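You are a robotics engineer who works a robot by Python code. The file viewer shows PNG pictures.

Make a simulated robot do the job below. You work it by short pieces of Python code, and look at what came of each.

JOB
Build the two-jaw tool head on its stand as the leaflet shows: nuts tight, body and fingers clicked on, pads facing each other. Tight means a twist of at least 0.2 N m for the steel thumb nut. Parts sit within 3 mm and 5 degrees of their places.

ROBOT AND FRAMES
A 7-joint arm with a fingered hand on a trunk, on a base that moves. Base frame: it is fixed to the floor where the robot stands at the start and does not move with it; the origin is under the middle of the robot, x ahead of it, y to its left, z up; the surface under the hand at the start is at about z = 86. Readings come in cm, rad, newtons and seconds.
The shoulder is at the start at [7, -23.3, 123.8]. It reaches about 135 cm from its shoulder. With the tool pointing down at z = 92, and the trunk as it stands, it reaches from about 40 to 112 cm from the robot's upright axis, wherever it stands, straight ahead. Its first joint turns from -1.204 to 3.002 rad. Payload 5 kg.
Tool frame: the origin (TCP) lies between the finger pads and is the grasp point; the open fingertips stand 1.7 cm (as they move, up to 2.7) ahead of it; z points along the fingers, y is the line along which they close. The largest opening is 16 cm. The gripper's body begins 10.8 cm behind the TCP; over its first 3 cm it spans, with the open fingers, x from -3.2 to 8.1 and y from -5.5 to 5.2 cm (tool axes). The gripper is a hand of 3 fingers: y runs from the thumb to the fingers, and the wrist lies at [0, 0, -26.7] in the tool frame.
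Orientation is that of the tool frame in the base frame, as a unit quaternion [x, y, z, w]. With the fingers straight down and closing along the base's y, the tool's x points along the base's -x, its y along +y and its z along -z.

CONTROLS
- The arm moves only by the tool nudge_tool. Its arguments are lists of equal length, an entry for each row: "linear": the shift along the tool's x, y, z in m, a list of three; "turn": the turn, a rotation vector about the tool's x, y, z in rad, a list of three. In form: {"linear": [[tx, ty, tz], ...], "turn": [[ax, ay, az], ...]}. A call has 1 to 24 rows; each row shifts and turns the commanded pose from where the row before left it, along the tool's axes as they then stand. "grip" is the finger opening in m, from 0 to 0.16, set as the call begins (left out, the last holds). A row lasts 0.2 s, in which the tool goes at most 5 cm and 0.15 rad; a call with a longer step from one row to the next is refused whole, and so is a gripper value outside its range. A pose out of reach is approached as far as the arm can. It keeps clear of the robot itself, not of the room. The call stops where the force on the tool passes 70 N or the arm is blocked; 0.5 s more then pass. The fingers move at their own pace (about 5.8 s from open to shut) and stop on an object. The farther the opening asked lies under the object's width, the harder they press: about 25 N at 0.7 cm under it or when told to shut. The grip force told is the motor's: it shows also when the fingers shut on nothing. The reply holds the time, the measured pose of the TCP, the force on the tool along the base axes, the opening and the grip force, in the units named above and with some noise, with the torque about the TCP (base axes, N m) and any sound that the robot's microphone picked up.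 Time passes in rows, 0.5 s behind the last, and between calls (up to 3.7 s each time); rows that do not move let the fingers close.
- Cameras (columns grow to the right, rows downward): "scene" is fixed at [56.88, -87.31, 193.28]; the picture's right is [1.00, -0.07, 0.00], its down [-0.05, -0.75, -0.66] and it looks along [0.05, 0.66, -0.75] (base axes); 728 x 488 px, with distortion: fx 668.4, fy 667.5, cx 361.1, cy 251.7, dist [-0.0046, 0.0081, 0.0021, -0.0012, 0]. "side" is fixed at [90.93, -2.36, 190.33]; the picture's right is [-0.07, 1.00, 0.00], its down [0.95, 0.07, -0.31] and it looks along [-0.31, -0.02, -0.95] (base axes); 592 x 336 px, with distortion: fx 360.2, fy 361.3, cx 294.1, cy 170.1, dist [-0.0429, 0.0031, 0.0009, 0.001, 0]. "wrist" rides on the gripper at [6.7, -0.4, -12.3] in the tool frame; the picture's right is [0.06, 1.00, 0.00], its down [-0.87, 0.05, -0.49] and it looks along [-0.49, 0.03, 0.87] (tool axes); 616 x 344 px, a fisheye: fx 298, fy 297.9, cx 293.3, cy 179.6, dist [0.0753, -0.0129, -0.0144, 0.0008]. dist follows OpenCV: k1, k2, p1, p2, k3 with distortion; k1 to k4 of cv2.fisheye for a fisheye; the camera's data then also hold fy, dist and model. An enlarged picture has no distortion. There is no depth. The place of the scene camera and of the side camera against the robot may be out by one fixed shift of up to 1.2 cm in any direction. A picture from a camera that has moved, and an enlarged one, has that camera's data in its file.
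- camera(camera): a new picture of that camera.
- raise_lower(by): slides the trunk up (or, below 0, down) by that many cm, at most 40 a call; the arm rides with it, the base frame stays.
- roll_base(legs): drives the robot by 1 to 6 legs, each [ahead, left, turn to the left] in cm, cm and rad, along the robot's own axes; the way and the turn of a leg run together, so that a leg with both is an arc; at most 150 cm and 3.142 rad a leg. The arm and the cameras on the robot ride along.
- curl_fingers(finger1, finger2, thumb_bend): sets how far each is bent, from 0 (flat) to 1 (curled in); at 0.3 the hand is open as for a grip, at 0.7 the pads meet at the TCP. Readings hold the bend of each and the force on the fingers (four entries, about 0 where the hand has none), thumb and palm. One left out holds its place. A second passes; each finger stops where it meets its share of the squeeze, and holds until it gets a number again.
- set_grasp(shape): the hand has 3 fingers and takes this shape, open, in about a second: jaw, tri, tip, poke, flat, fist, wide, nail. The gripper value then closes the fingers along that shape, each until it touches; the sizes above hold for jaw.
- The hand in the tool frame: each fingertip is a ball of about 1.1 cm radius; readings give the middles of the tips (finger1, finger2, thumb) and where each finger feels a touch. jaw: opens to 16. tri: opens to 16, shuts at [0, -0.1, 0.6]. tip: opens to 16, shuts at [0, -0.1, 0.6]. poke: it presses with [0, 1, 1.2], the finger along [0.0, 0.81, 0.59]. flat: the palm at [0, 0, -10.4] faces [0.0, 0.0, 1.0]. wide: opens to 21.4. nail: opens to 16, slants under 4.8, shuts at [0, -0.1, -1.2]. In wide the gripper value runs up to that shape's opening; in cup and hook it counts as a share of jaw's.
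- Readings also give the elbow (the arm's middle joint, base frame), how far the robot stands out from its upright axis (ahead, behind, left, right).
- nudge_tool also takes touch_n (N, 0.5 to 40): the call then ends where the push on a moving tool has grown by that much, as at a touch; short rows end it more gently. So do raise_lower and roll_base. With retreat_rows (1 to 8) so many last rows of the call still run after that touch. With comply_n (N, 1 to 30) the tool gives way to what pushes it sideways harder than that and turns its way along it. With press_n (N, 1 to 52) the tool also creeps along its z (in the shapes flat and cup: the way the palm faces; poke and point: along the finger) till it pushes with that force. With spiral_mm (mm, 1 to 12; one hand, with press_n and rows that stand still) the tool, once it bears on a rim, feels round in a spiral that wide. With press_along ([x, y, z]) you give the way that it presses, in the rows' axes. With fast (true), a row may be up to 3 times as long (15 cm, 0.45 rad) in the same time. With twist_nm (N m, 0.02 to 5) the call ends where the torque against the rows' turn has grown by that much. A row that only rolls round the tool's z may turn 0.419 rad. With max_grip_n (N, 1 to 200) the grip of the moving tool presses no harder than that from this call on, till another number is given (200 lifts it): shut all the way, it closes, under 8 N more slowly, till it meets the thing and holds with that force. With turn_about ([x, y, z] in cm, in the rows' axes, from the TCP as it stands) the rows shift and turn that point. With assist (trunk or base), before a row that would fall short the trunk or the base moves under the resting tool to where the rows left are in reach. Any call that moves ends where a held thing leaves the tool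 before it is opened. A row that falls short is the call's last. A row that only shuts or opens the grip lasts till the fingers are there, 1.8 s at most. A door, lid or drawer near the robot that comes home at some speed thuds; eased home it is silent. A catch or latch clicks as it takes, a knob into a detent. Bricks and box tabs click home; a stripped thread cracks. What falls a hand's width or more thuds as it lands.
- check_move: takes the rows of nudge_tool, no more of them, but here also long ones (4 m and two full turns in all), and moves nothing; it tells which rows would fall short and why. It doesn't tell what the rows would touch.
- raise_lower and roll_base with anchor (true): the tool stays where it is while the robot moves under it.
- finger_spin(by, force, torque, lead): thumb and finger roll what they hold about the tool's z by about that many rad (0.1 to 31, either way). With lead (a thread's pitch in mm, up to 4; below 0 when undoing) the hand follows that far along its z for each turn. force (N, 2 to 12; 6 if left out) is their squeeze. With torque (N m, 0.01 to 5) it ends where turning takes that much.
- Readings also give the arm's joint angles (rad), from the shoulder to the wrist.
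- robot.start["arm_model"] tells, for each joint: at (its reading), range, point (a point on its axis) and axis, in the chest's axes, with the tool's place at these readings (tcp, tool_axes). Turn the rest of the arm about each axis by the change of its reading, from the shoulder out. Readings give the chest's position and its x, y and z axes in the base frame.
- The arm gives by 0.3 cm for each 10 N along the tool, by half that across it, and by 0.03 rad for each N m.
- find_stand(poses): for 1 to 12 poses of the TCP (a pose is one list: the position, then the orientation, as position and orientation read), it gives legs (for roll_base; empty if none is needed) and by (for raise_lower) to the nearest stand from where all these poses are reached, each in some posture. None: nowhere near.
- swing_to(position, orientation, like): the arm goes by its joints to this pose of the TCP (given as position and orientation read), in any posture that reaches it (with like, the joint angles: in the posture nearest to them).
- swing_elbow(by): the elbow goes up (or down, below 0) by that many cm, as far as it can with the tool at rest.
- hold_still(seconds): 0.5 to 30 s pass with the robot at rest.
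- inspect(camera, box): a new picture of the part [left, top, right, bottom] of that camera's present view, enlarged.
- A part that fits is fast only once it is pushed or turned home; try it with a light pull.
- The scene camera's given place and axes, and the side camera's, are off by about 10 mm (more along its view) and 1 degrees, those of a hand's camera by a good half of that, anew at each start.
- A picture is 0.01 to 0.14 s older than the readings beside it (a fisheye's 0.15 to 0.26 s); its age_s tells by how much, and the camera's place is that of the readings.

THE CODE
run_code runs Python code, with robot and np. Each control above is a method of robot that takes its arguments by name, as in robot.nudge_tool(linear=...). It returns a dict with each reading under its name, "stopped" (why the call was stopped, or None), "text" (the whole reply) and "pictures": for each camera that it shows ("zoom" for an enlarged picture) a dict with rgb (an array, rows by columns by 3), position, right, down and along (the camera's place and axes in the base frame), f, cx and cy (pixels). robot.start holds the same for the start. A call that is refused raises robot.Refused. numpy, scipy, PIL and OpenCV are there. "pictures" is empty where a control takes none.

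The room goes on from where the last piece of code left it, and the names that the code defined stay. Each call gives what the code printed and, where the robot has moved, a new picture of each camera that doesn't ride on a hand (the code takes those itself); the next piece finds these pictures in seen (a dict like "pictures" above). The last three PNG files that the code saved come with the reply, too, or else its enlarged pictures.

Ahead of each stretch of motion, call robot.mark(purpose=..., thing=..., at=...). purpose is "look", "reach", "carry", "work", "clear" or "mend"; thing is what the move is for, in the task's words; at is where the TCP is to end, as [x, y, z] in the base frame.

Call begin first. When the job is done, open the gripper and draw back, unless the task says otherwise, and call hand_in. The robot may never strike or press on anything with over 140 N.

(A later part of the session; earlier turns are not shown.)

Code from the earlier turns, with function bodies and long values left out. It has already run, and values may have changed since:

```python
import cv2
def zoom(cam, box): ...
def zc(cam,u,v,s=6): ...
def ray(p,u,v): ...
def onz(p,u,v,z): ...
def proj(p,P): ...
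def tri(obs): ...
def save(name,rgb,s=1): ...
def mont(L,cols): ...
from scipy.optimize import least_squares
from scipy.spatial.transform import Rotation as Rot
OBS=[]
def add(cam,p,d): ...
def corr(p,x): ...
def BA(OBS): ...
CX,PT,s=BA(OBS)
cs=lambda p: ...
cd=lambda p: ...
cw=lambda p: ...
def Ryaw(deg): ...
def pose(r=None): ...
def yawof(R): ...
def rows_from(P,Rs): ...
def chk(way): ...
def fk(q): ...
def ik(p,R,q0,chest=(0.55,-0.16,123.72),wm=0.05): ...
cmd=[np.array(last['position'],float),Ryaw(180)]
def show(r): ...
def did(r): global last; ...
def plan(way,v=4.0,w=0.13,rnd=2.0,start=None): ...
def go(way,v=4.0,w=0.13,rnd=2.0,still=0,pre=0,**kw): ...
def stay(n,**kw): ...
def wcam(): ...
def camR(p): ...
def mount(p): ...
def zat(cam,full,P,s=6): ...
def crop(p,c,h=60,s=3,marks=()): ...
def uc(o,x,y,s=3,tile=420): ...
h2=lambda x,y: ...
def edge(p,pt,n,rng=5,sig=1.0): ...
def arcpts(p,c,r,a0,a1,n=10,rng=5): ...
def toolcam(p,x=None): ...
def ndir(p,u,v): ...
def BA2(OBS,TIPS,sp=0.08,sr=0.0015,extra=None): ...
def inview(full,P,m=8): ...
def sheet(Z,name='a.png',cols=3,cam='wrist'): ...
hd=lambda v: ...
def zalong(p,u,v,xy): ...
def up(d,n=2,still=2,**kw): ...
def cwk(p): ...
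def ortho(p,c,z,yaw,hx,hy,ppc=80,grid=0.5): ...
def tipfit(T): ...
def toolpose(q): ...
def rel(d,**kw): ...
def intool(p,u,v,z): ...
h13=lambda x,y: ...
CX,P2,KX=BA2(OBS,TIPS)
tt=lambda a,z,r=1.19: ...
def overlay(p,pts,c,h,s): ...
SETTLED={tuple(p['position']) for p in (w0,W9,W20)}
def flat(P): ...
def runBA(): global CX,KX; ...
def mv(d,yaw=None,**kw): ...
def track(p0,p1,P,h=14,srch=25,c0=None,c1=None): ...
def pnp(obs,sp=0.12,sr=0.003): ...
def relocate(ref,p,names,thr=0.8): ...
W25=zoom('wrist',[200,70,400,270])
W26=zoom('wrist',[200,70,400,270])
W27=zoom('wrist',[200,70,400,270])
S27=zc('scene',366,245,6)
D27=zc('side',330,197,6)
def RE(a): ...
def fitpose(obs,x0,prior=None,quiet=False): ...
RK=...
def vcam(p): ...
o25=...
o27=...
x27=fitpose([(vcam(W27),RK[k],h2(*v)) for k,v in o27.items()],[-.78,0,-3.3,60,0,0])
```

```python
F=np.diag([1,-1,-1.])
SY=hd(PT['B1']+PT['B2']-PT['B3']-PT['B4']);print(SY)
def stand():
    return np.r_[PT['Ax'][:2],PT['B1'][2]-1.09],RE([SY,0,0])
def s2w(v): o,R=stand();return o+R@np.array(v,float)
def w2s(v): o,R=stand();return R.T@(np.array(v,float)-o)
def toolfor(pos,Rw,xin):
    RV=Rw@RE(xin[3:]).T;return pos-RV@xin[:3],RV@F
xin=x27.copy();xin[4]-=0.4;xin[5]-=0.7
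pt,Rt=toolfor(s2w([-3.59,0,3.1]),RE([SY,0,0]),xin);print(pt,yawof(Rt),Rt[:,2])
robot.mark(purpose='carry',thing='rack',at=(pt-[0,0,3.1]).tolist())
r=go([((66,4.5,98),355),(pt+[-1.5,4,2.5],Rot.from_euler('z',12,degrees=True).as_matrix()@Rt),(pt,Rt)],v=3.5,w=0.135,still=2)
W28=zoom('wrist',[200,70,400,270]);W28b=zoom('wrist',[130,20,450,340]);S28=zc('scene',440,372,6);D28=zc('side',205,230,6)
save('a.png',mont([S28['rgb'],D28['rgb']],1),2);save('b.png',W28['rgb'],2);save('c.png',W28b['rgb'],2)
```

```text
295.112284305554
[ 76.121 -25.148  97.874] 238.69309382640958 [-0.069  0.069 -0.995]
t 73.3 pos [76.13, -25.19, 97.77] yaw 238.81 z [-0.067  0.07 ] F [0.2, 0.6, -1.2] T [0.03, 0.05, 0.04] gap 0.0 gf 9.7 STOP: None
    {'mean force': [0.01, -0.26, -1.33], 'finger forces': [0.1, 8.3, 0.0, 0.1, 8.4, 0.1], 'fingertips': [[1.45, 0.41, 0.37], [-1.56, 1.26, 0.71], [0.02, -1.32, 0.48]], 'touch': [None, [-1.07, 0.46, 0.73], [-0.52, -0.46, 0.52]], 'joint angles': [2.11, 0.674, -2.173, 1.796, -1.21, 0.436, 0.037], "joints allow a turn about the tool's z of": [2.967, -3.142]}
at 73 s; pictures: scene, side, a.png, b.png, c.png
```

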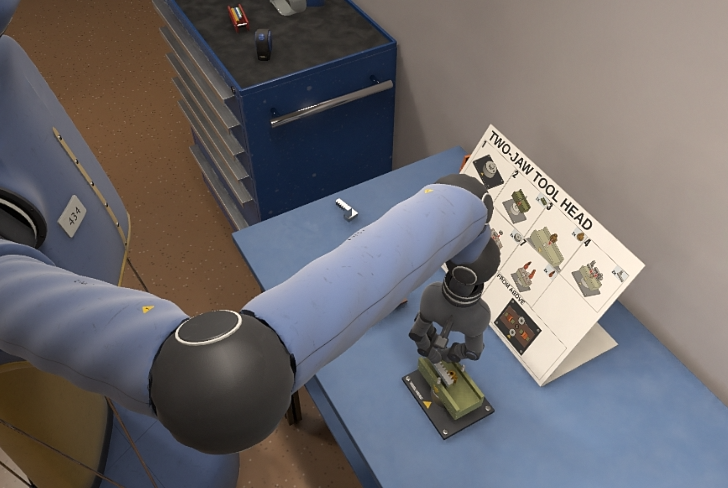

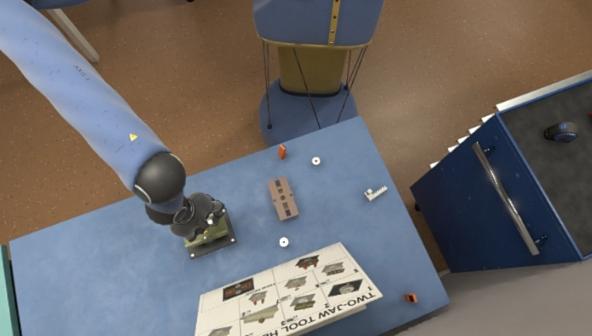

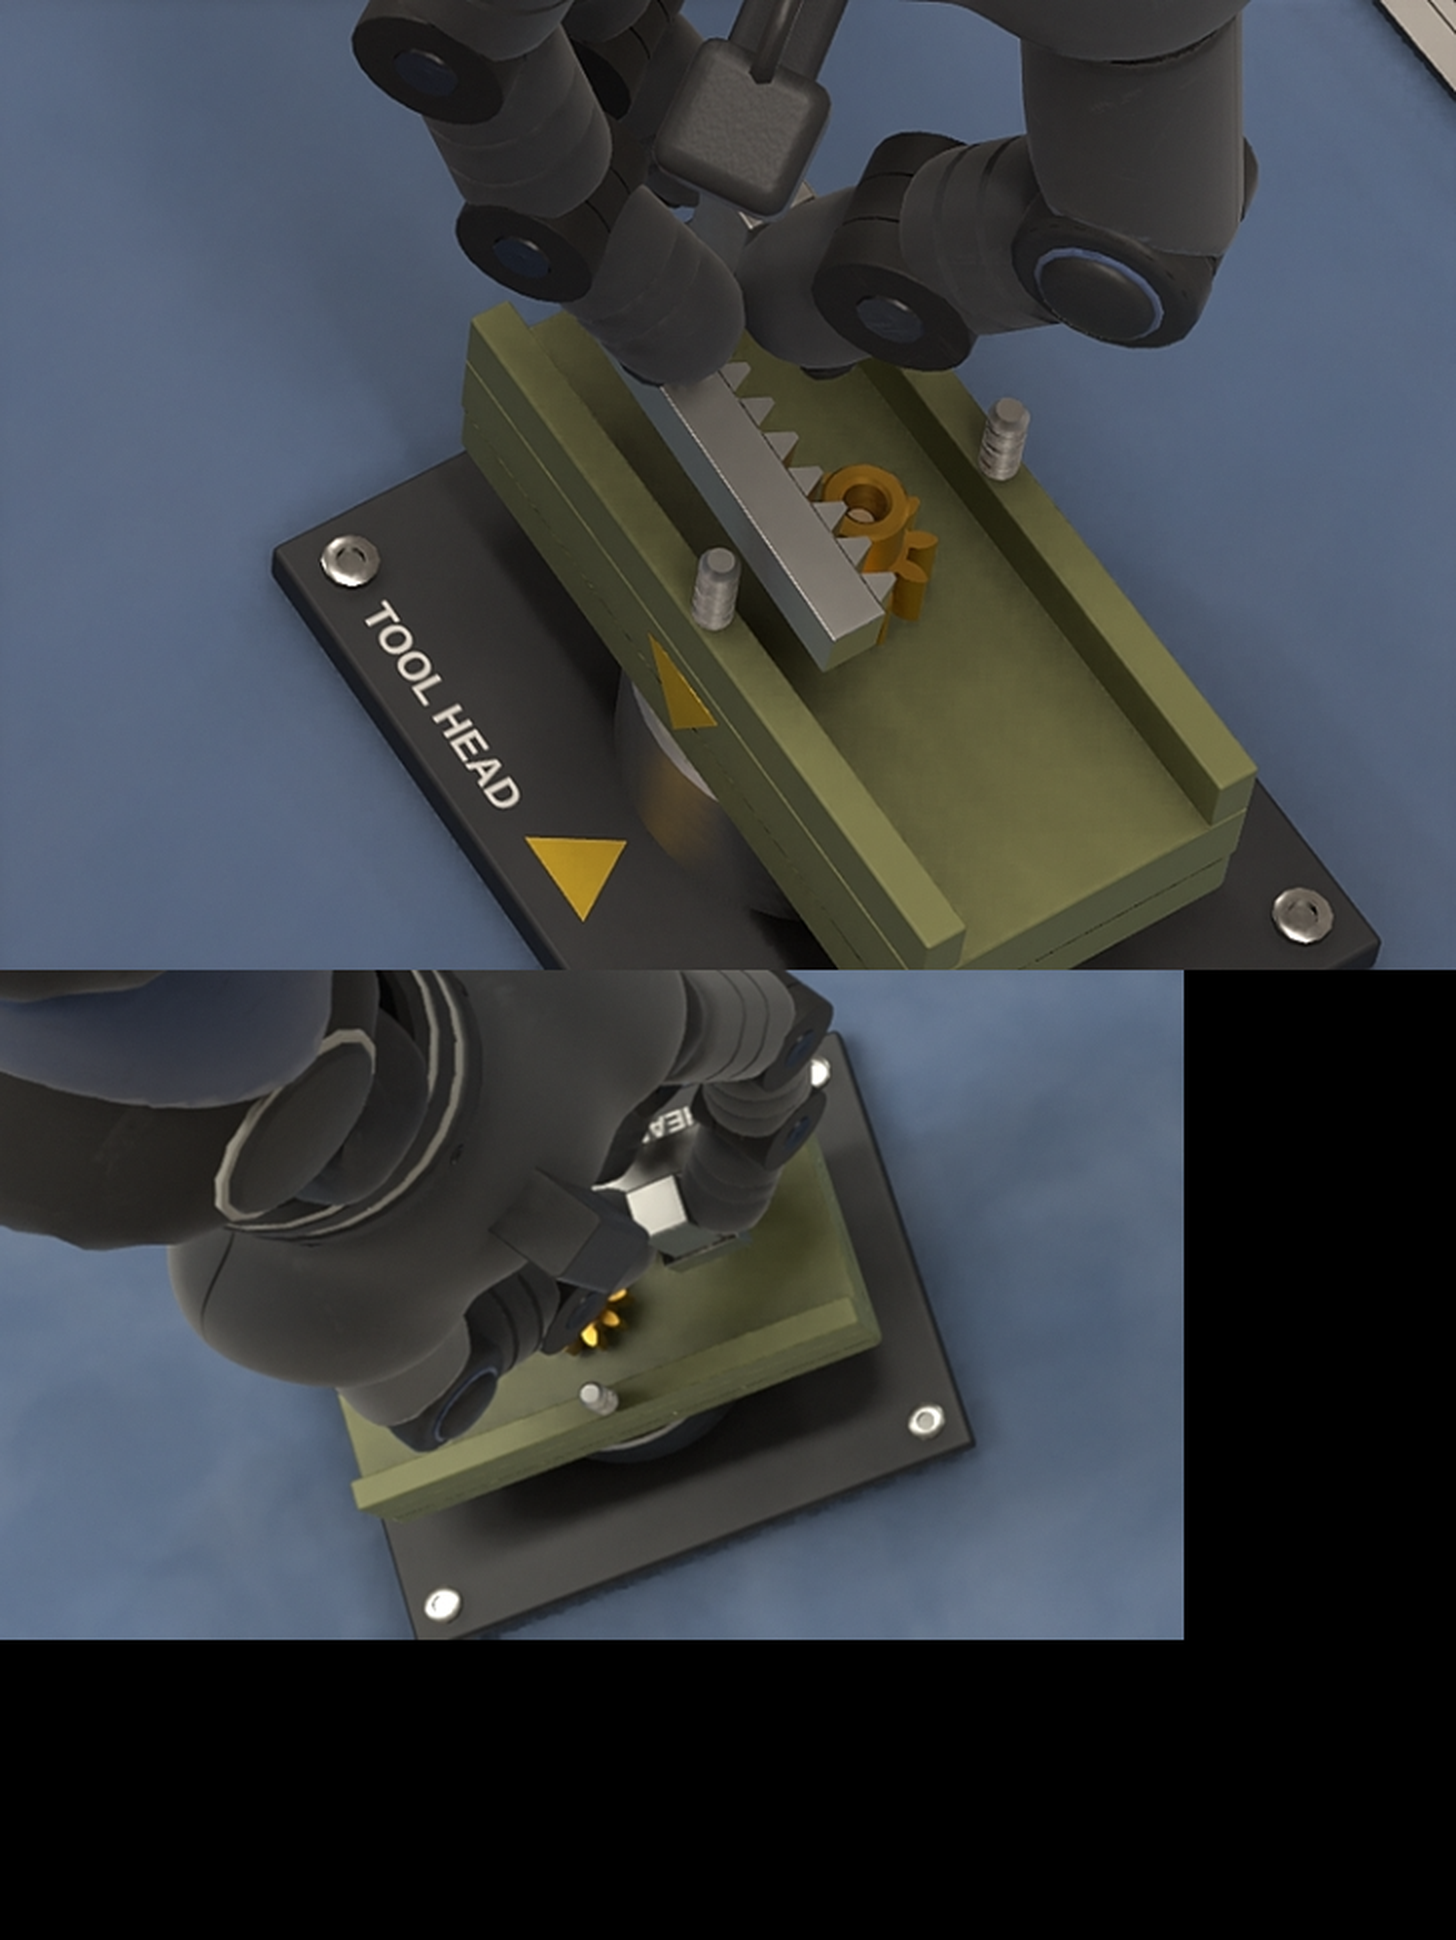

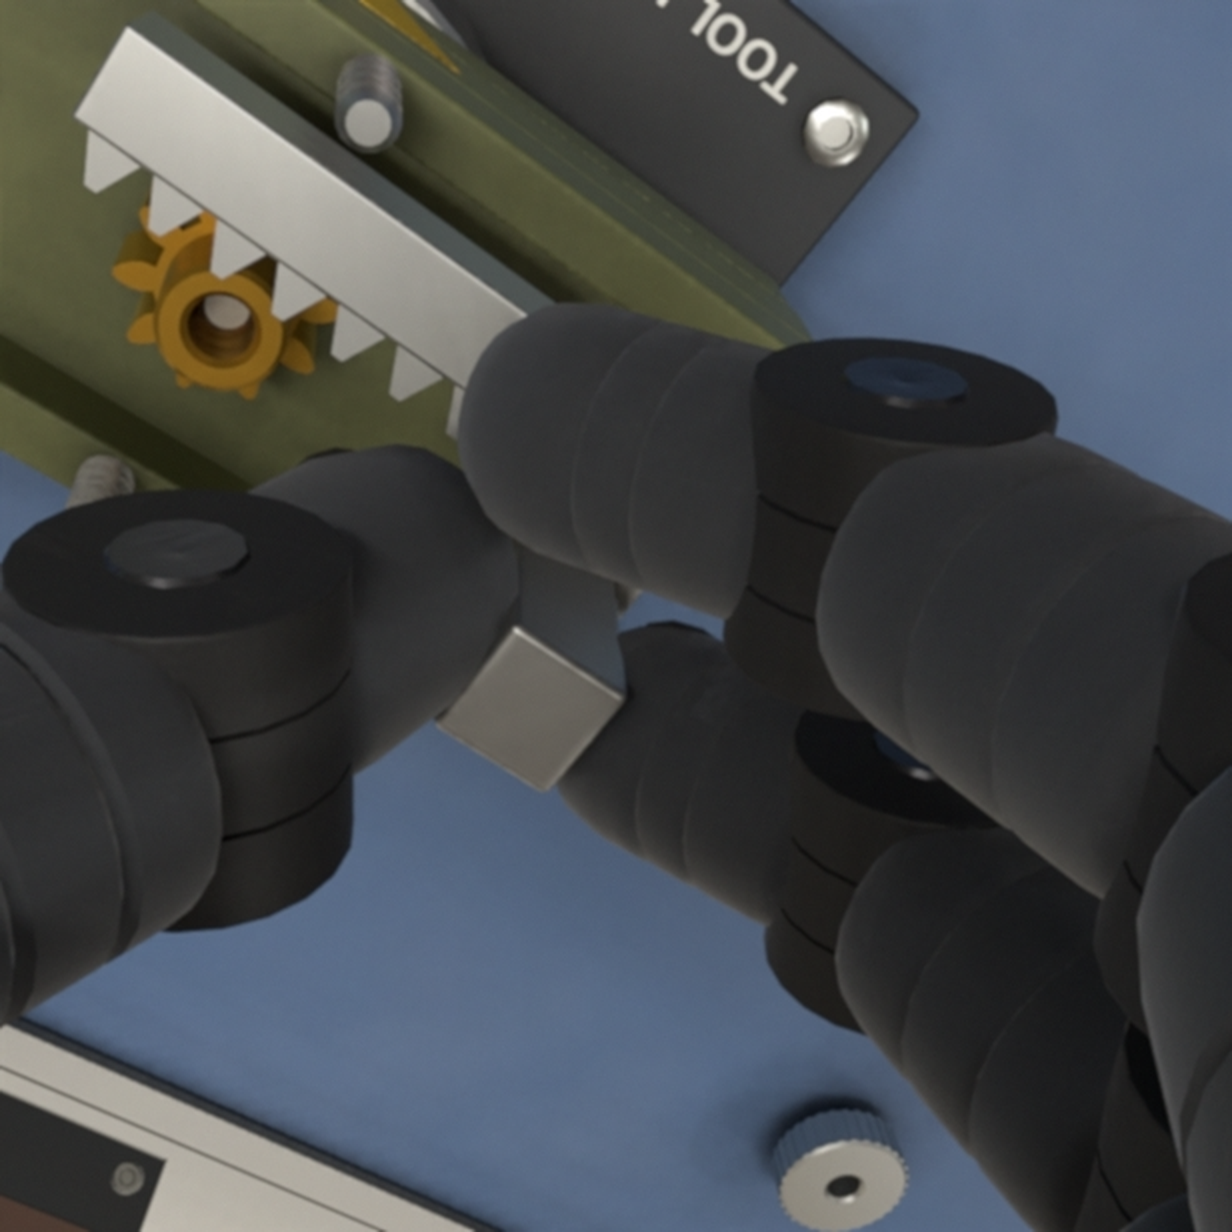

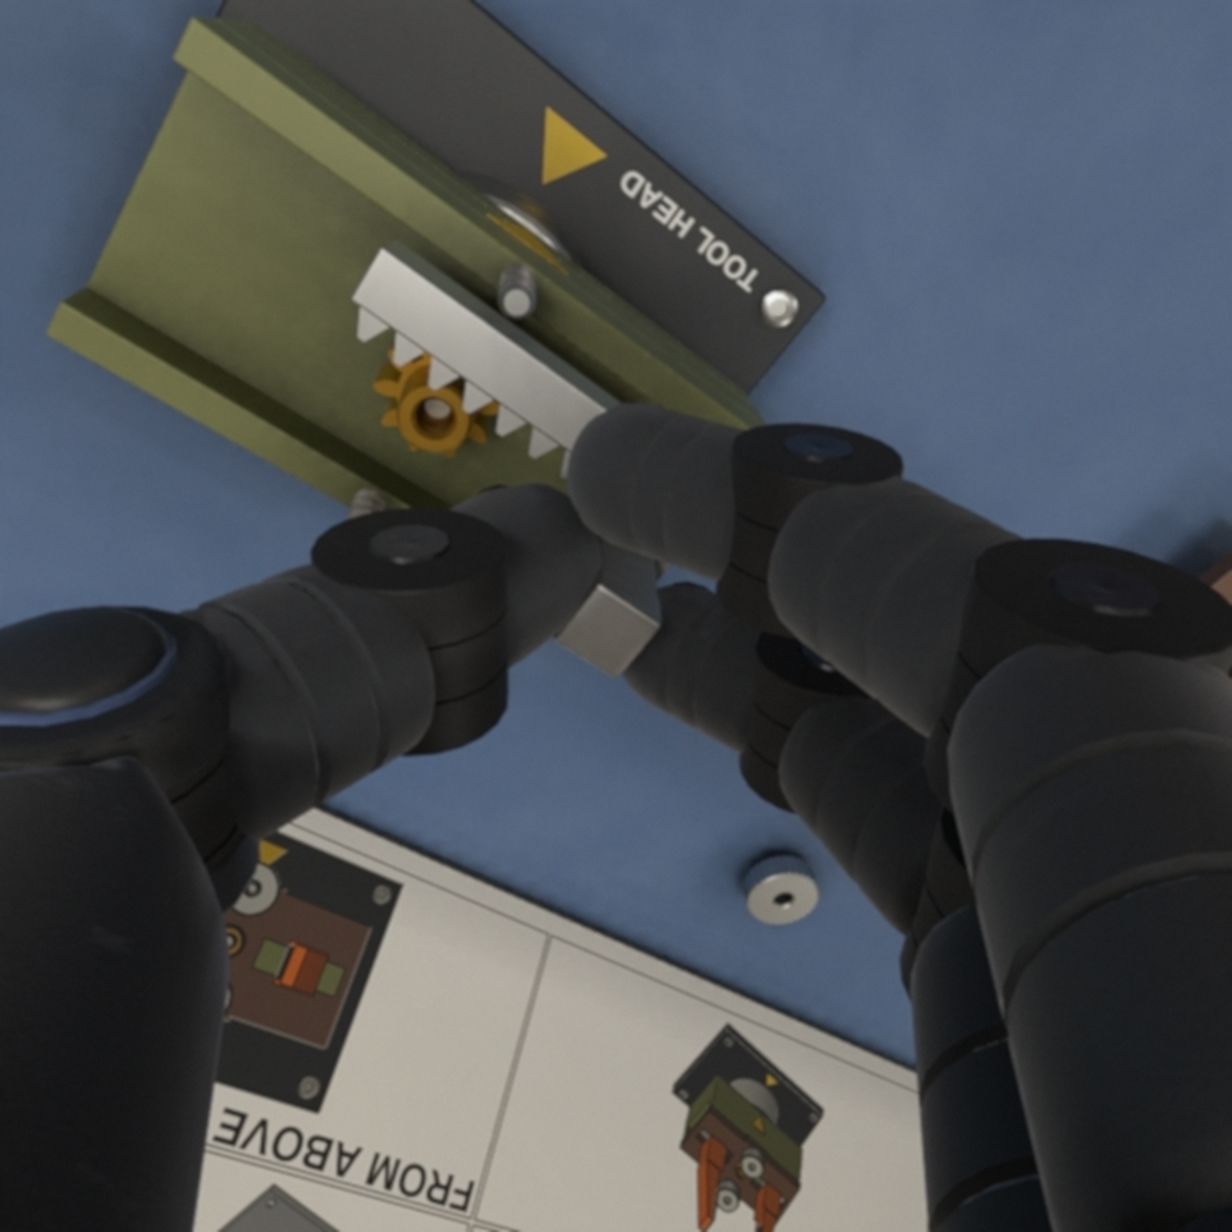

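```python
add('wrist',W28,dict(Sf=h2(368.5,123),sFL=h2(836,132),nutB=h2(843,1189)));add('wrist',W28b,dict(B2=h2(193,17),B1=h2(46,333)))
add('scene',S28,dict(Sf=h2(721,560),Sb=h2(1010,410)))
SETTLED.add(tuple(W28['position']));runBA();print(KX[tuple(W28['position'])])
SY=hd(PT['B1']+PT['B2']-PT['B3']-PT['B4'])
def localbias(cam,names=('Sf','Sb','Ax','B1','B2','B3','B4')):
    e=[(np.array(o[3:5])-proj(corr(o[1],CX[cam]),PT[o[2]])[0])/o[1]['f'] for o in OBS if o[0]==cam and o[2] in names]
    return np.mean(e,0),np.std(e,0)
print([np.array(localbias(c))*f for c,f in (('scene',3976),('side',2160))])
o28=dict(eb=(129,27),er=(75,116),t6=(90,190),t5=(154,234),t4=(217,277),t3=(277,319),t2=(336,360),t1=(396,399),pA=(516,626),pB=(625,698),pC=(544,792),pD=(435,724))
s28=dict(eb=(836,641),er=(884,613),t6=(893,575),t5=(869,540),t4=(845,505),t3=(820,469),t2=(796,435),t1=(772,400),t0=(748,366))
d28=dict(pA=(626,222),pB=(672,205),pC=(687,249))
obs=[(cwk(W28),RK[k],h2(*v)) for k,v in o28.items()]+[(cs(S28),RK[k],h2(*v)) for k,v in s28.items()]+[(cd(D28),RK[k],h2(*v)) for k,v in d28.items()]
xr=fitpose(obs,np.r_[s2w([-3.59,0,3.1]),SY,0,0])
def rackrep(xr):
    print('origin',w2s(xr[:3]),'dyaw %.2f pitch %.2f roll %.2f'%((xr[3]-SY+90)%180-90,xr[4],xr[5]))
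    for n,m in dict(back0=(-.9,-2.185,0),back1=(5.69,-2.185,0),gap=(3.694,-1,0),inner=(0,.69,0)).items(): print('  ',n,w2s(xr[:3]+RE(xr[3:])@np.array(m)))
rackrep(xr)
print(fitpose([(vcam(W28),RK[k],h2(*v)) for k,v in o28.items()],[-.78,0,-3.3,60,0,0]))
```

```text
rms 0.7486531844805439 [('scene', 'r1', np.float64(2.7)), ('scene', 'r1c', np.float64(2.4)), ('side', 'r1', np.float64(2.2)), ('scene', 'r2', np.float64(2.1)), ('side', 'B4', np.float64(1.6))]
{'scene': array([ 0.705, -1.657, -1.45 , -0.   ,  0.003,  0.005]), 'side': array([ 0.893, -0.515, -1.543, -0.002, -0.001, -0.003]), 'wrist': array([ 0.302,  0.222, -0.266, -0.008,  0.001,  0.007])}
[ 0.024 -0.065  0.07  -0.     0.    -0.   ]
[array([[0.054, 0.047],
       [0.617, 0.312]]), array([[ 0.024, -0.117],
       [ 0.294,  0.567]])]
res [0.9 1.4 1.1 0.6 0.2 0.5 0.9 1.7 2.1 0.9 0.9 0.8 2.9 0.7 0.4 0.5 0.7 0.1
 0.6 0.4 0.7 0.3 1.9 1.5]
origin [-3.66   0.033  2.873] dyaw 0.42 pitch 6.40 roll 1.87
   back0 [-4.547 -2.158  2.902]
   back1 [ 2.002 -2.11   2.168]
   gap [ 0.014 -0.94   2.428]
   inner [-3.663  0.722  2.895]
res [0.7 1.1 1.3 0.7 0.1 0.4 0.9 2.  0.6 0.4 0.8 0.6]
[-0.988  0.072 -3.287 56.257  0.216  3.506]
at 73 s; pictures: none, as the robot has not moved
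```

```python
def moveobj(x,pos,Rw,pw):
    # commanded pose that brings the held thing from pose x to (pos,Rw)
    t,R=toolpose(pw);dR=Rw@RE(x[3:]).T
    t2=pos+dR@(t-x[:3]);return cmd[0]+(t2-t),dR@cmd[1]
def trackobj(prev,xprev,new,xguess,thr=0.85,h=12,srch=18):
    out=[]
    for (p0,m,uv) in prev:
        p1=new[round(p0['f'])];P1=xguess[:3]+RE(xguess[3:])@np.array(m)
        u,sc=track(p0,p1,P1,c0=uv,h=h,srch=srch if p0['f']<1500 else 7)
        if sc>thr: out.append((p1,m,u))
    return out
def inhand(x,pw0,pw1):
    t0,R0=toolpose(pw0);t1,R1=toolpose(pw1);dR=R1@R0.T
    return np.r_[t1+dR@(x[:3]-t0),Rot.from_matrix(dR@RE(x[3:])).as_euler('ZYX',degrees=True)]
def box(x0,x1,y0,y1,z0,z1):
    E=[]
    for z in (z0,z1): E+=[((x0,y0,z),(x1,y0,z)),((x1,y0,z),(x1,y1,z)),((x1,y1,z),(x0,y1,z)),((x0,y1,z),(x0,y0,z))]
    return E+[((x,y,z0),(x,y,z1)) for x in (x0,x1) for y in (y0,y1)]
RKE=box(-.9,5.69,-2.185,-1.265,0,1)+box(-.575,.575,-.575,.575,1,3.55)+[((1.495+.6283*k+s*.26,-1.265,.97),(1.495+.6283*k+s*.04,-.815,.97)) for k in range(7) for s in (-1,1)]
def wire(p,x,E,s=1.5):
    im=cv2.resize(p['rgb'],None,fx=s,fy=s,interpolation=cv2.INTER_CUBIC)
    for a,b in E:
        q=(proj(p,x[:3]+np.array([a,b])@RE(x[3:]).T)+.5)*s-.5
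        cv2.line(im,tuple(int(v) for v in np.round(q[0]*8)),tuple(int(v) for v in np.round(q[1]*8)),(255,0,0),1,cv2.LINE_AA,3)
    return im
robot.mark(purpose='carry',thing='rack',at=[76.0,-25.2,94.8])
r=go([moveobj(xr,s2w([-3.60,0.04,1.6]),RE([SY,0,0]),cwk(W28))],v=0.4,w=0.035,still=2)
W29=zoom('wrist',[200,70,400,270]);W29b=zoom('wrist',[130,20,450,340]);S29=zc('scene',440,372,6);D29=zc('side',205,230,6)
relocate(W28b,W29b,['Sf','sFL','nutB','B1','B2'])
xg_=inhand(xr,cwk(W28),cwk(W29));rackrep(xg_)
obs29=trackobj(obs,xr,{round(p['f']):p for p in (cwk(W29),cs(S29),cd(D29))},xg_)
xr29=fitpose(obs29,xg_);rackrep(xr29)
save('a.png',mont([wire(cwk(W29),xr29,RKE,1.3),wire(cs(S29),xr29,RKE,1.3)],2))
```

```text
t 74.8 pos [76.25, -24.9, 96.64] yaw 238.35 z [-0.051 -0.04 ] F [-0.4, 0.2, -0.5] T [-0.02, -0.01, -0.02] gap 0.0 gf 10.2 STOP: None
    {'mean force': [0.16, -0.4, -1.33], 'finger forces': [0.0, 8.4, 0.0, 0.1, 8.5, 0.1], 'fingertips': [[1.45, 0.41, 0.37], [-1.56, 1.26, 0.71], [0.02, -1.32, 0.48]], 'touch': [None, [-1.03, 0.55, 0.71], [-0.57, -0.47, 0.5]], 'joint angles': [2.107, 0.611, -2.192, 1.806, -1.251, 0.374, 0.086], "joints allow a turn about the tool's z of": [2.967, -3.142]}
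Sf 0.92; sFL 0.98; nutB 0.97; B1 0.99; B2 0.91; pnp [ 0.103  0.031  0.047  0.001  0.002 -0.001] [0.5 0.3 0.2 0.4 0.5]
tool [ 76.188 -25.002  96.526] yaw 238.43 [-0.052 -0.042 -0.998] read [76.25, -24.9, 96.64] cmd [ 76.09  -24.829  96.692]
origin [-3.524  0.117  1.64 ] dyaw -0.02 pitch 0.24 roll -0.13
   back0 [-4.425 -2.068  1.648]
   back1 [ 2.165 -2.07   1.621]
   gap [ 0.17  -0.884  1.626]
   inner [-3.524  0.807  1.638]
res [1.  0.9 1.9 0.2 2.6 1.1 0.9 0.5 1.2 2.5 1.7 1.6]
origin [-3.546  0.119  1.628] dyaw -0.08 pitch 0.49 roll -0.22
   back0 [-4.449 -2.065  1.644]
   back1 [ 2.141 -2.074  1.587]
   gap [ 0.146 -0.886  1.6  ]
   inner [-3.545  0.809  1.625]
at 75 s; pictures: scene, side, a.png
```

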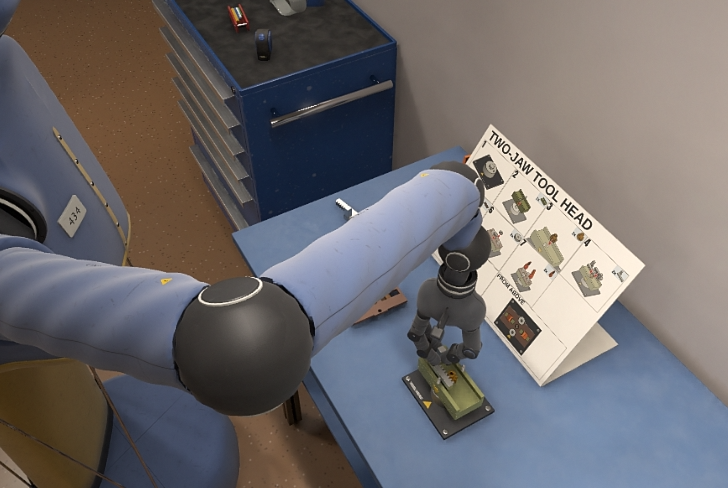

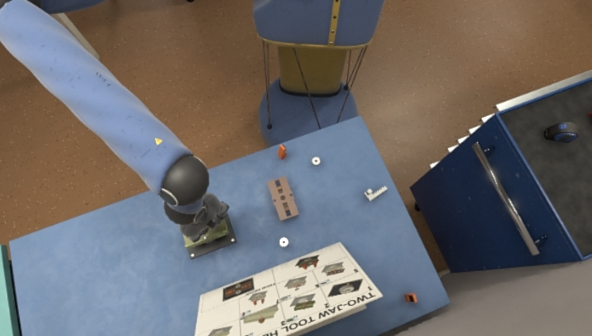

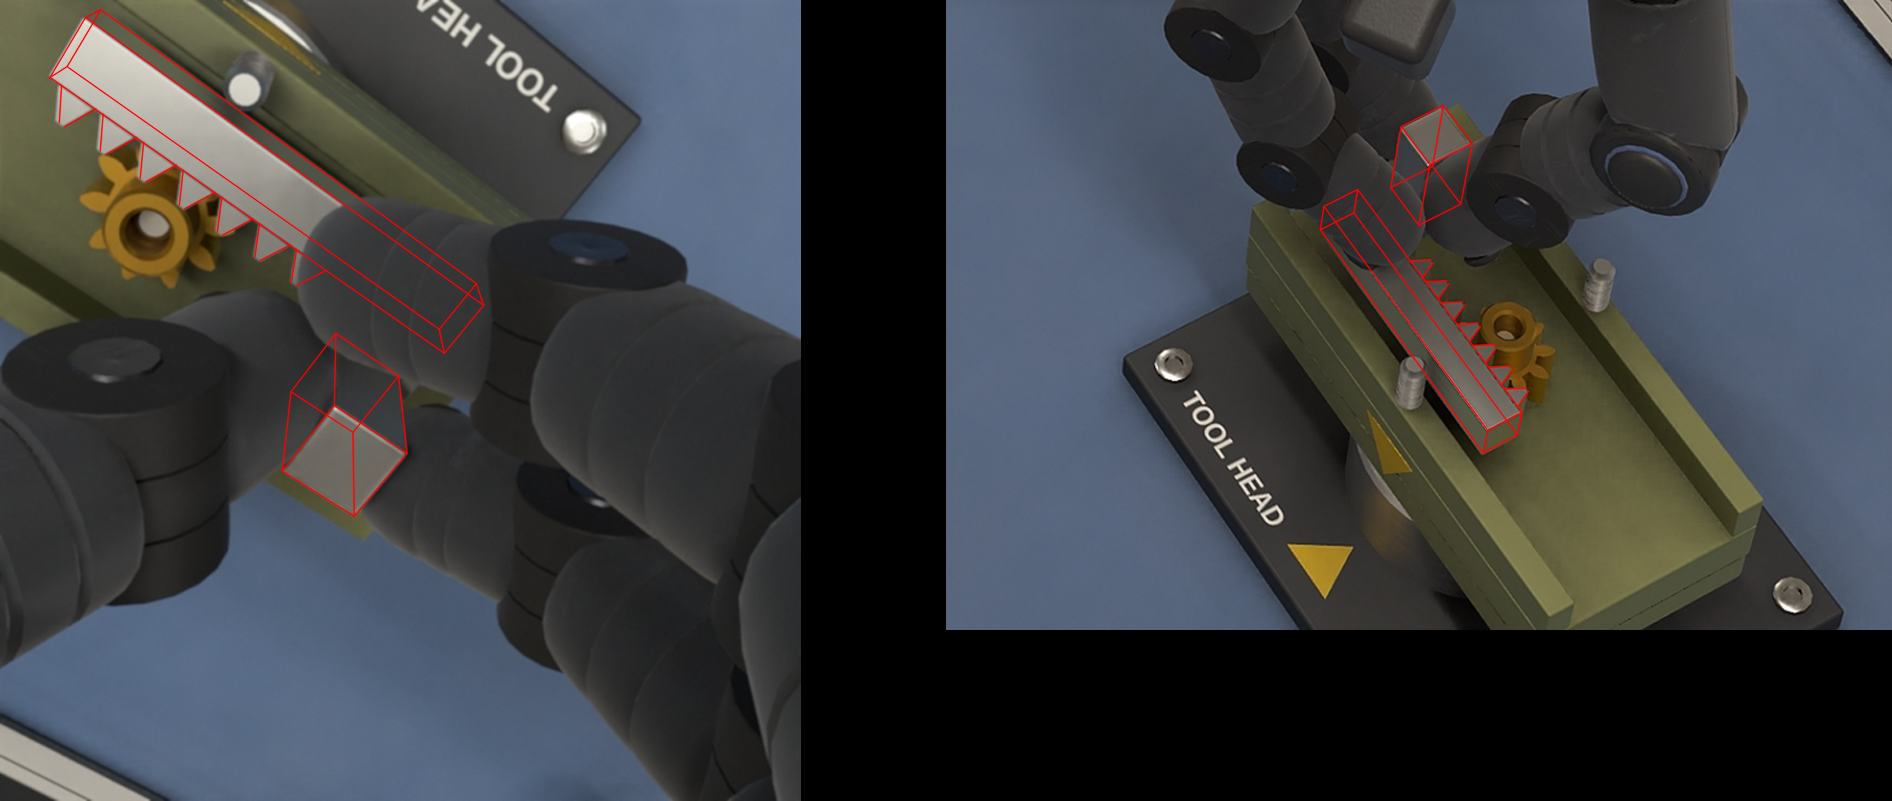

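```python
class Trk:
    def __init__(s,x,obs,Wb,names,E,rep,sc=(440,372),wbox=[200,70,400,270]):
        s.x,s.obs,s.Wb,s.names,s.E,s.rep,s.sc,s.wbox=x,obs,Wb,names,E,rep,sc,wbox;s.obs0=obs
    def look(s,pic=True):
        W=zoom('wrist',s.wbox);Wb=zoom('wrist',[130,20,450,340]);S_=zc('scene',*s.sc,6);D_=zc('side',205,230,6)
        relocate(s.Wb,Wb,s.names);g=inhand(s.x,cwk(s.Wb),cwk(Wb));print('if rigid:');s.rep(g)
        ob=trackobj(s.obs0,s.x,{round(p['f']):p for p in (cwk(W),cwk(Wb),cs(S_),cd(D_))},g,thr=0.8)
        s.g=g;s.x=fitpose(ob,g,prior=[.1,.1,.1,2,2,2]);print('fit:');s.rep(s.x);s.Wb,s.W,s.S,s.D=Wb,W,S_,D_
        if pic: save('a.png',mont([wire(cwk(W),s.x,s.E,1.2),wire(cs(S_),s.x,s.E,1.2)],2));save('b.png',mont([W['rgb'],S_['rgb']],2),1.2)
        return s.x
obs29w=[o for o in obs29 if o[0]['f']>1500]+[(cwk(W29),RK[k],h2(*v)) for k,v in o28.items()]
T=Trk(xr29,obs29w,W29b,['Sf','sFL','nutB','B1','B2'],RKE,rackrep)
def smv(d,**kw): return mv(stand()[1]@np.array(d,float),**kw)
r=smv([-0.06,-0.11,-0.38],v=0.2,still=1)
x=T.look();e=w2s(x[:3])
if abs(e[0]+3.6)<0.08 and -0.02<e[1]<0.06:
    r=smv([0,0,-e[2]-0.03],v=0.2,touch_n=2.5,still=2)
    x=T.look()
```

```text
t 76.0 pos [75.98, -24.86, 96.28] yaw 238.35 z [-0.051 -0.04 ] F [0.0, 0.3, -1.5] T [0.03, -0.02, -0.01] gap 0.0 gf 9.8 STOP: None
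    {'finger forces': [0.0, 8.3, 0.1, 0.1, 8.4, 0.1], 'fingertips': [[1.45, 0.41, 0.37], [-1.56, 1.26, 0.71], [0.02, -1.32, 0.48]], 'touch': [None, [-1.08, 0.62, 0.69], [-0.42, -0.49, 0.53]], 'joint angles': [2.101, 0.613, -2.19, 1.81, -1.248, 0.368, 0.089], "joints allow a turn about the tool's z of": [2.967, -3.142]}
Sf 0.76; sFL 1.0; nutB 0.98; B1 0.99; B2 1.0; pnp [-0.007  0.008  0.032  0.001  0.001 -0.002] [0.  0.3 0.1 0.2]
tool [ 76.044 -24.995  96.142] yaw 238.39 [-0.051 -0.042 -0.998] read [75.98, -24.86, 96.28] cmd [ 75.965 -24.822  96.312]
if rigid:
origin [-3.611 -0.004  1.244] dyaw -0.11 pitch 0.47 roll -0.14
   back0 [-4.515 -2.187  1.257]
   back1 [ 2.074 -2.2    1.203]
   gap [ 0.081 -1.011  1.216]
   inner [-3.61   0.686  1.243]
res [ 2.1  1.8  1.   1.1  0.6  1.4  1.6  0.7 13.1  1.5  1.3  0.8  2.1  0.9]
fit:
origin [-3.597  0.007  1.283] dyaw -0.18 pitch 0.29 roll 0.26
   back0 [-4.503 -2.175  1.278]
   back1 [ 2.087 -2.195  1.245]
   gap [ 0.094 -1.004  1.26 ]
   inner [-3.594  0.697  1.286]
t 77.3 pos [75.96, -24.84, 96.0] yaw 238.35 z [-0.051 -0.04 ] F [-1.0, 1.4, 0.0] T [0.02, 0.01, 0.0] gap 0.04 gf 10.1 STOP: stopped in row 4: the force on the tool changed by as much as was asked; the commanded pose now lies on the row's line, as far along as the tool got
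    {'finger forces': [0.0, 8.5, 0.1, 0.0, 8.6, 0.0], 'fingertips': [[1.45, 0.41, 0.37], [-1.51, 1.17, 0.66], [0.02, -1.32, 0.48]], 'touch': [None, [-1.04, 0.6, 0.67], [-0.51, -0.53, 0.5]], 'joint angles': [2.098, 0.613, -2.19, 1.81, -1.248, 0.367, 0.089], "joints allow a turn about the tool's z of": [2.967, -3.142], 'stopped in row 4': "the force on the tool changed by as much as was asked; the commanded pose now lies on the row's line, as far along as the tool got"}
Sf 0.98; sFL 1.0; nutB 0.98; B1 0.99; B2 1.0; pnp [ 0.079 -0.137 -0.038  0.002  0.002 -0.   ] [0.3 0.3 0.3 0.1 0.1]
tool [ 76.06  -24.959  95.932] yaw 238.39 [-0.051 -0.042 -0.998] read [75.96, -24.84, 96.0] cmd [ 75.96 -24.84  96.  ]
if rigid:
origin [-3.623  0.037  1.073] dyaw -0.18 pitch 0.29 roll 0.25
   back0 [-4.53  -2.146  1.068]
   back1 [ 2.06  -2.166  1.035]
   gap [ 0.068 -0.975  1.05 ]
   inner [-3.621  0.727  1.076]
res [1.  2.2 1.4 1.5 1.  0.9 1.6 1.7 0.9 1.4 1.2 2.1 0.8]
fit:
origin [-3.649 -0.079  1.104] dyaw 0.26 pitch -0.23 roll -1.65
   back0 [-4.539 -2.268  1.163]
   back1 [ 2.05  -2.237  1.19 ]
   gap [ 0.049 -1.062  1.148]
   inner [-3.652  0.61   1.084]
at 77 s; pictures: scene, side, a.png, b.png
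```

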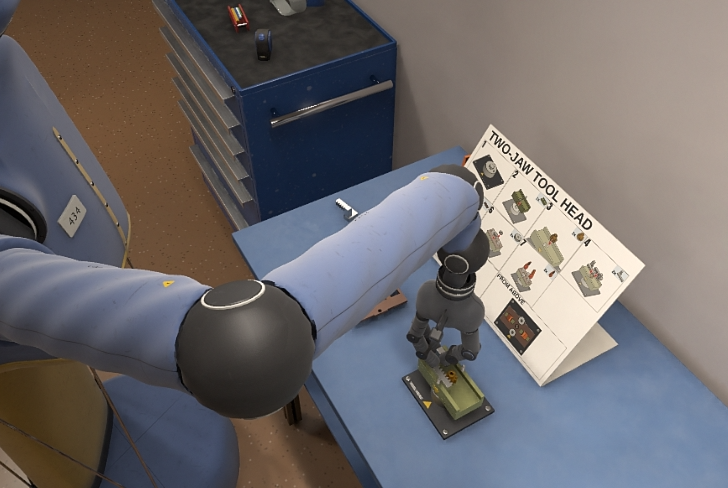

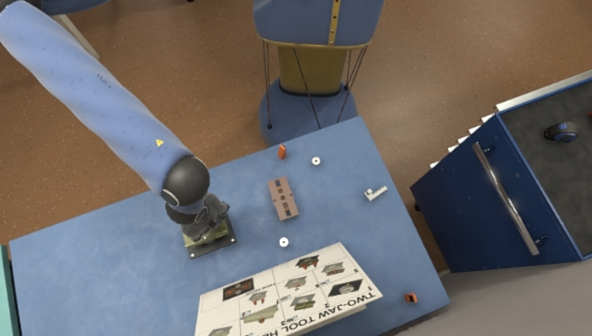

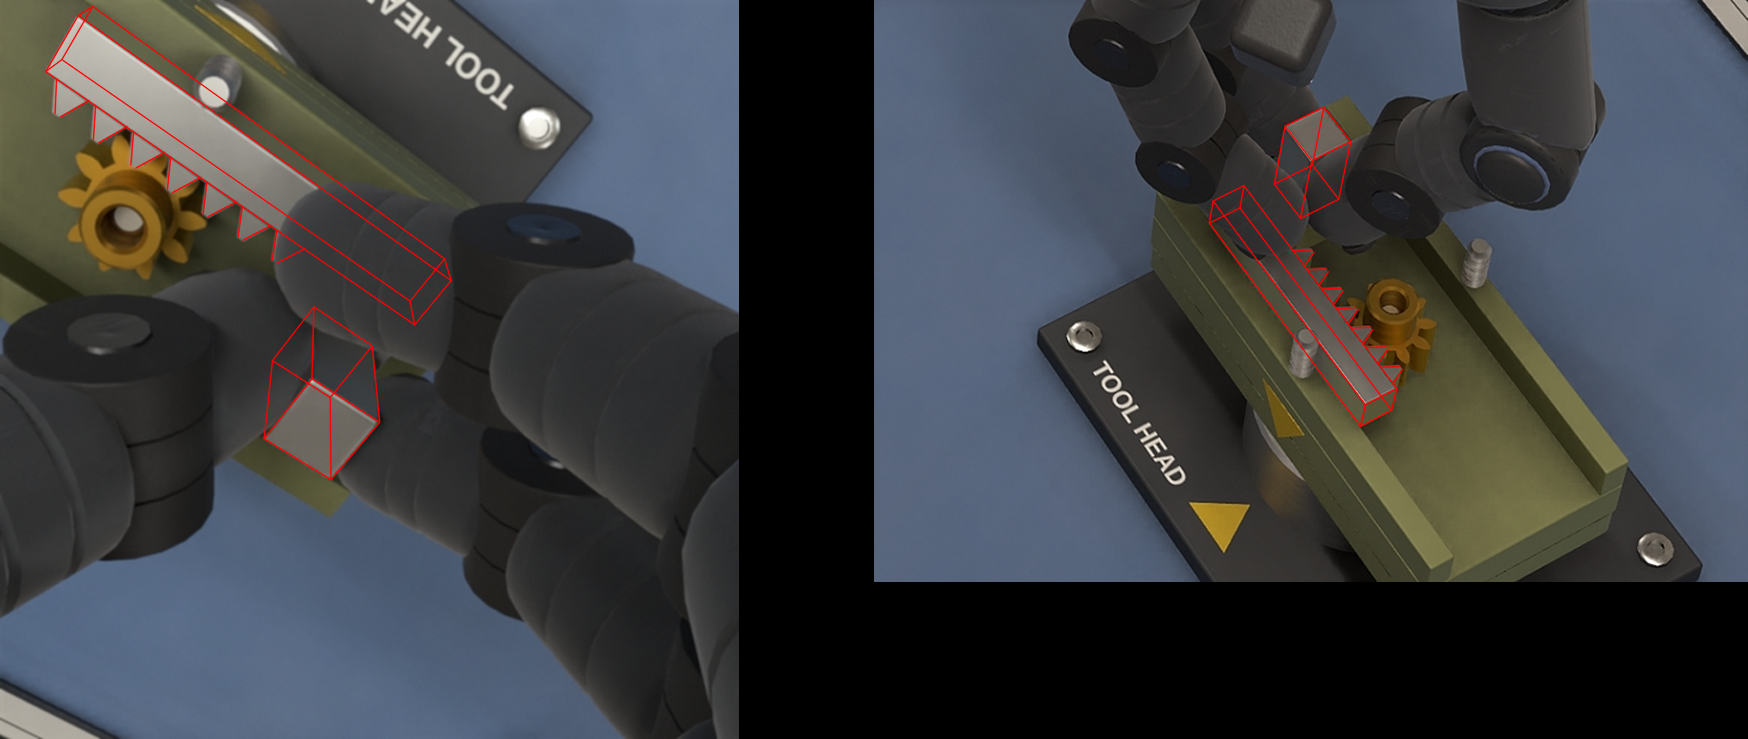

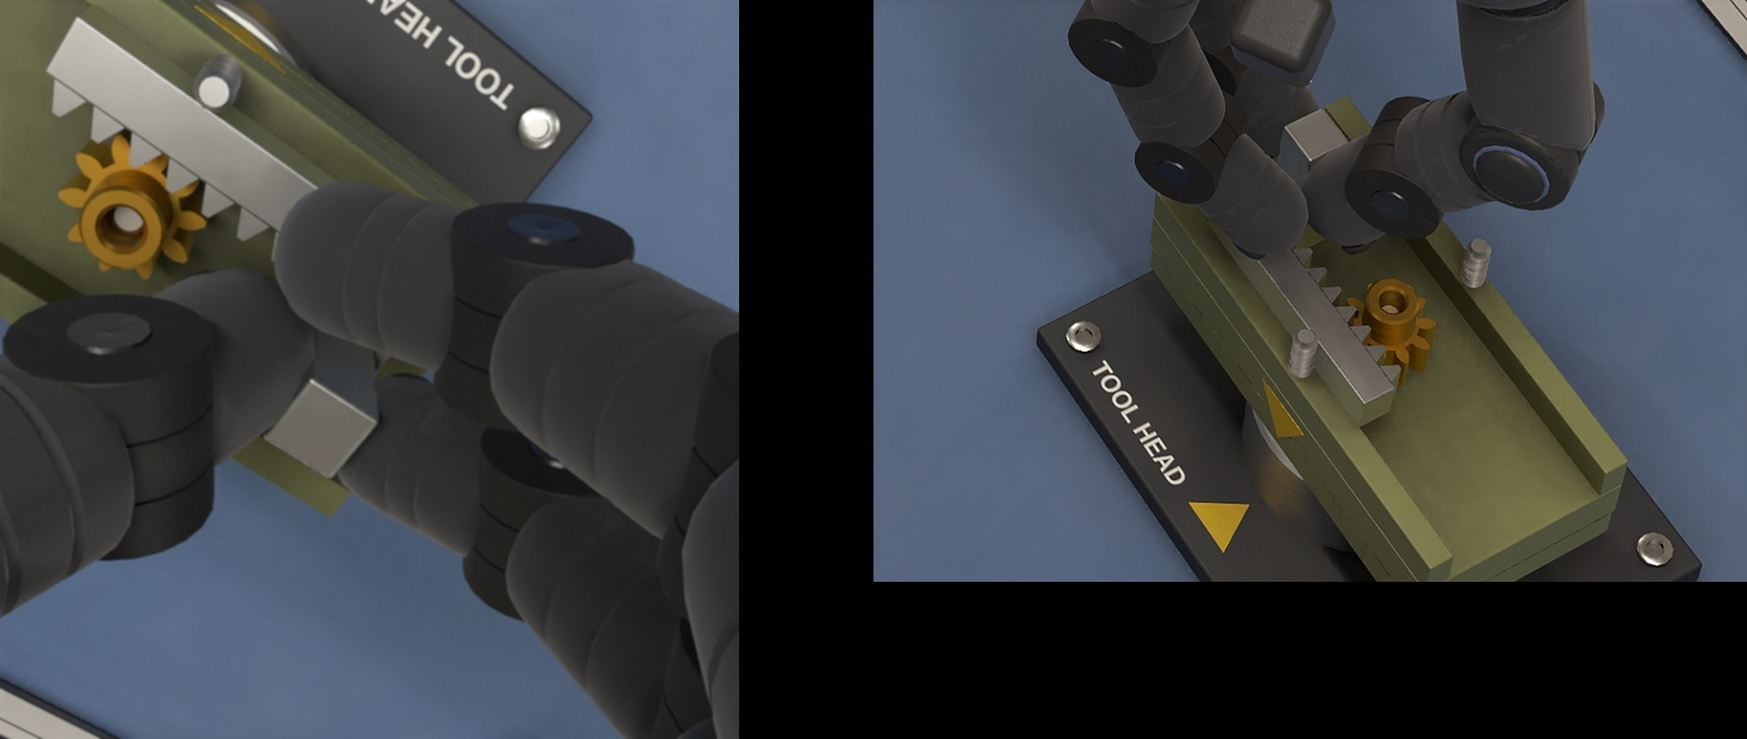

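```python
w=wcam();Wz=zat('wrist',w,s2w([0.6,-1.4,1.1]),6)
save('a.png',Wz['rgb'],2)
save('b.png',mont([ortho(p,s2w([0.5,-1.2,0]),s2w([0,0,1.09])[2],SY,2.8,2,130) for p in (cwk(Wz),cs(T.S))],2))
```

```text
at 77 s; pictures: a.png, b.png
```

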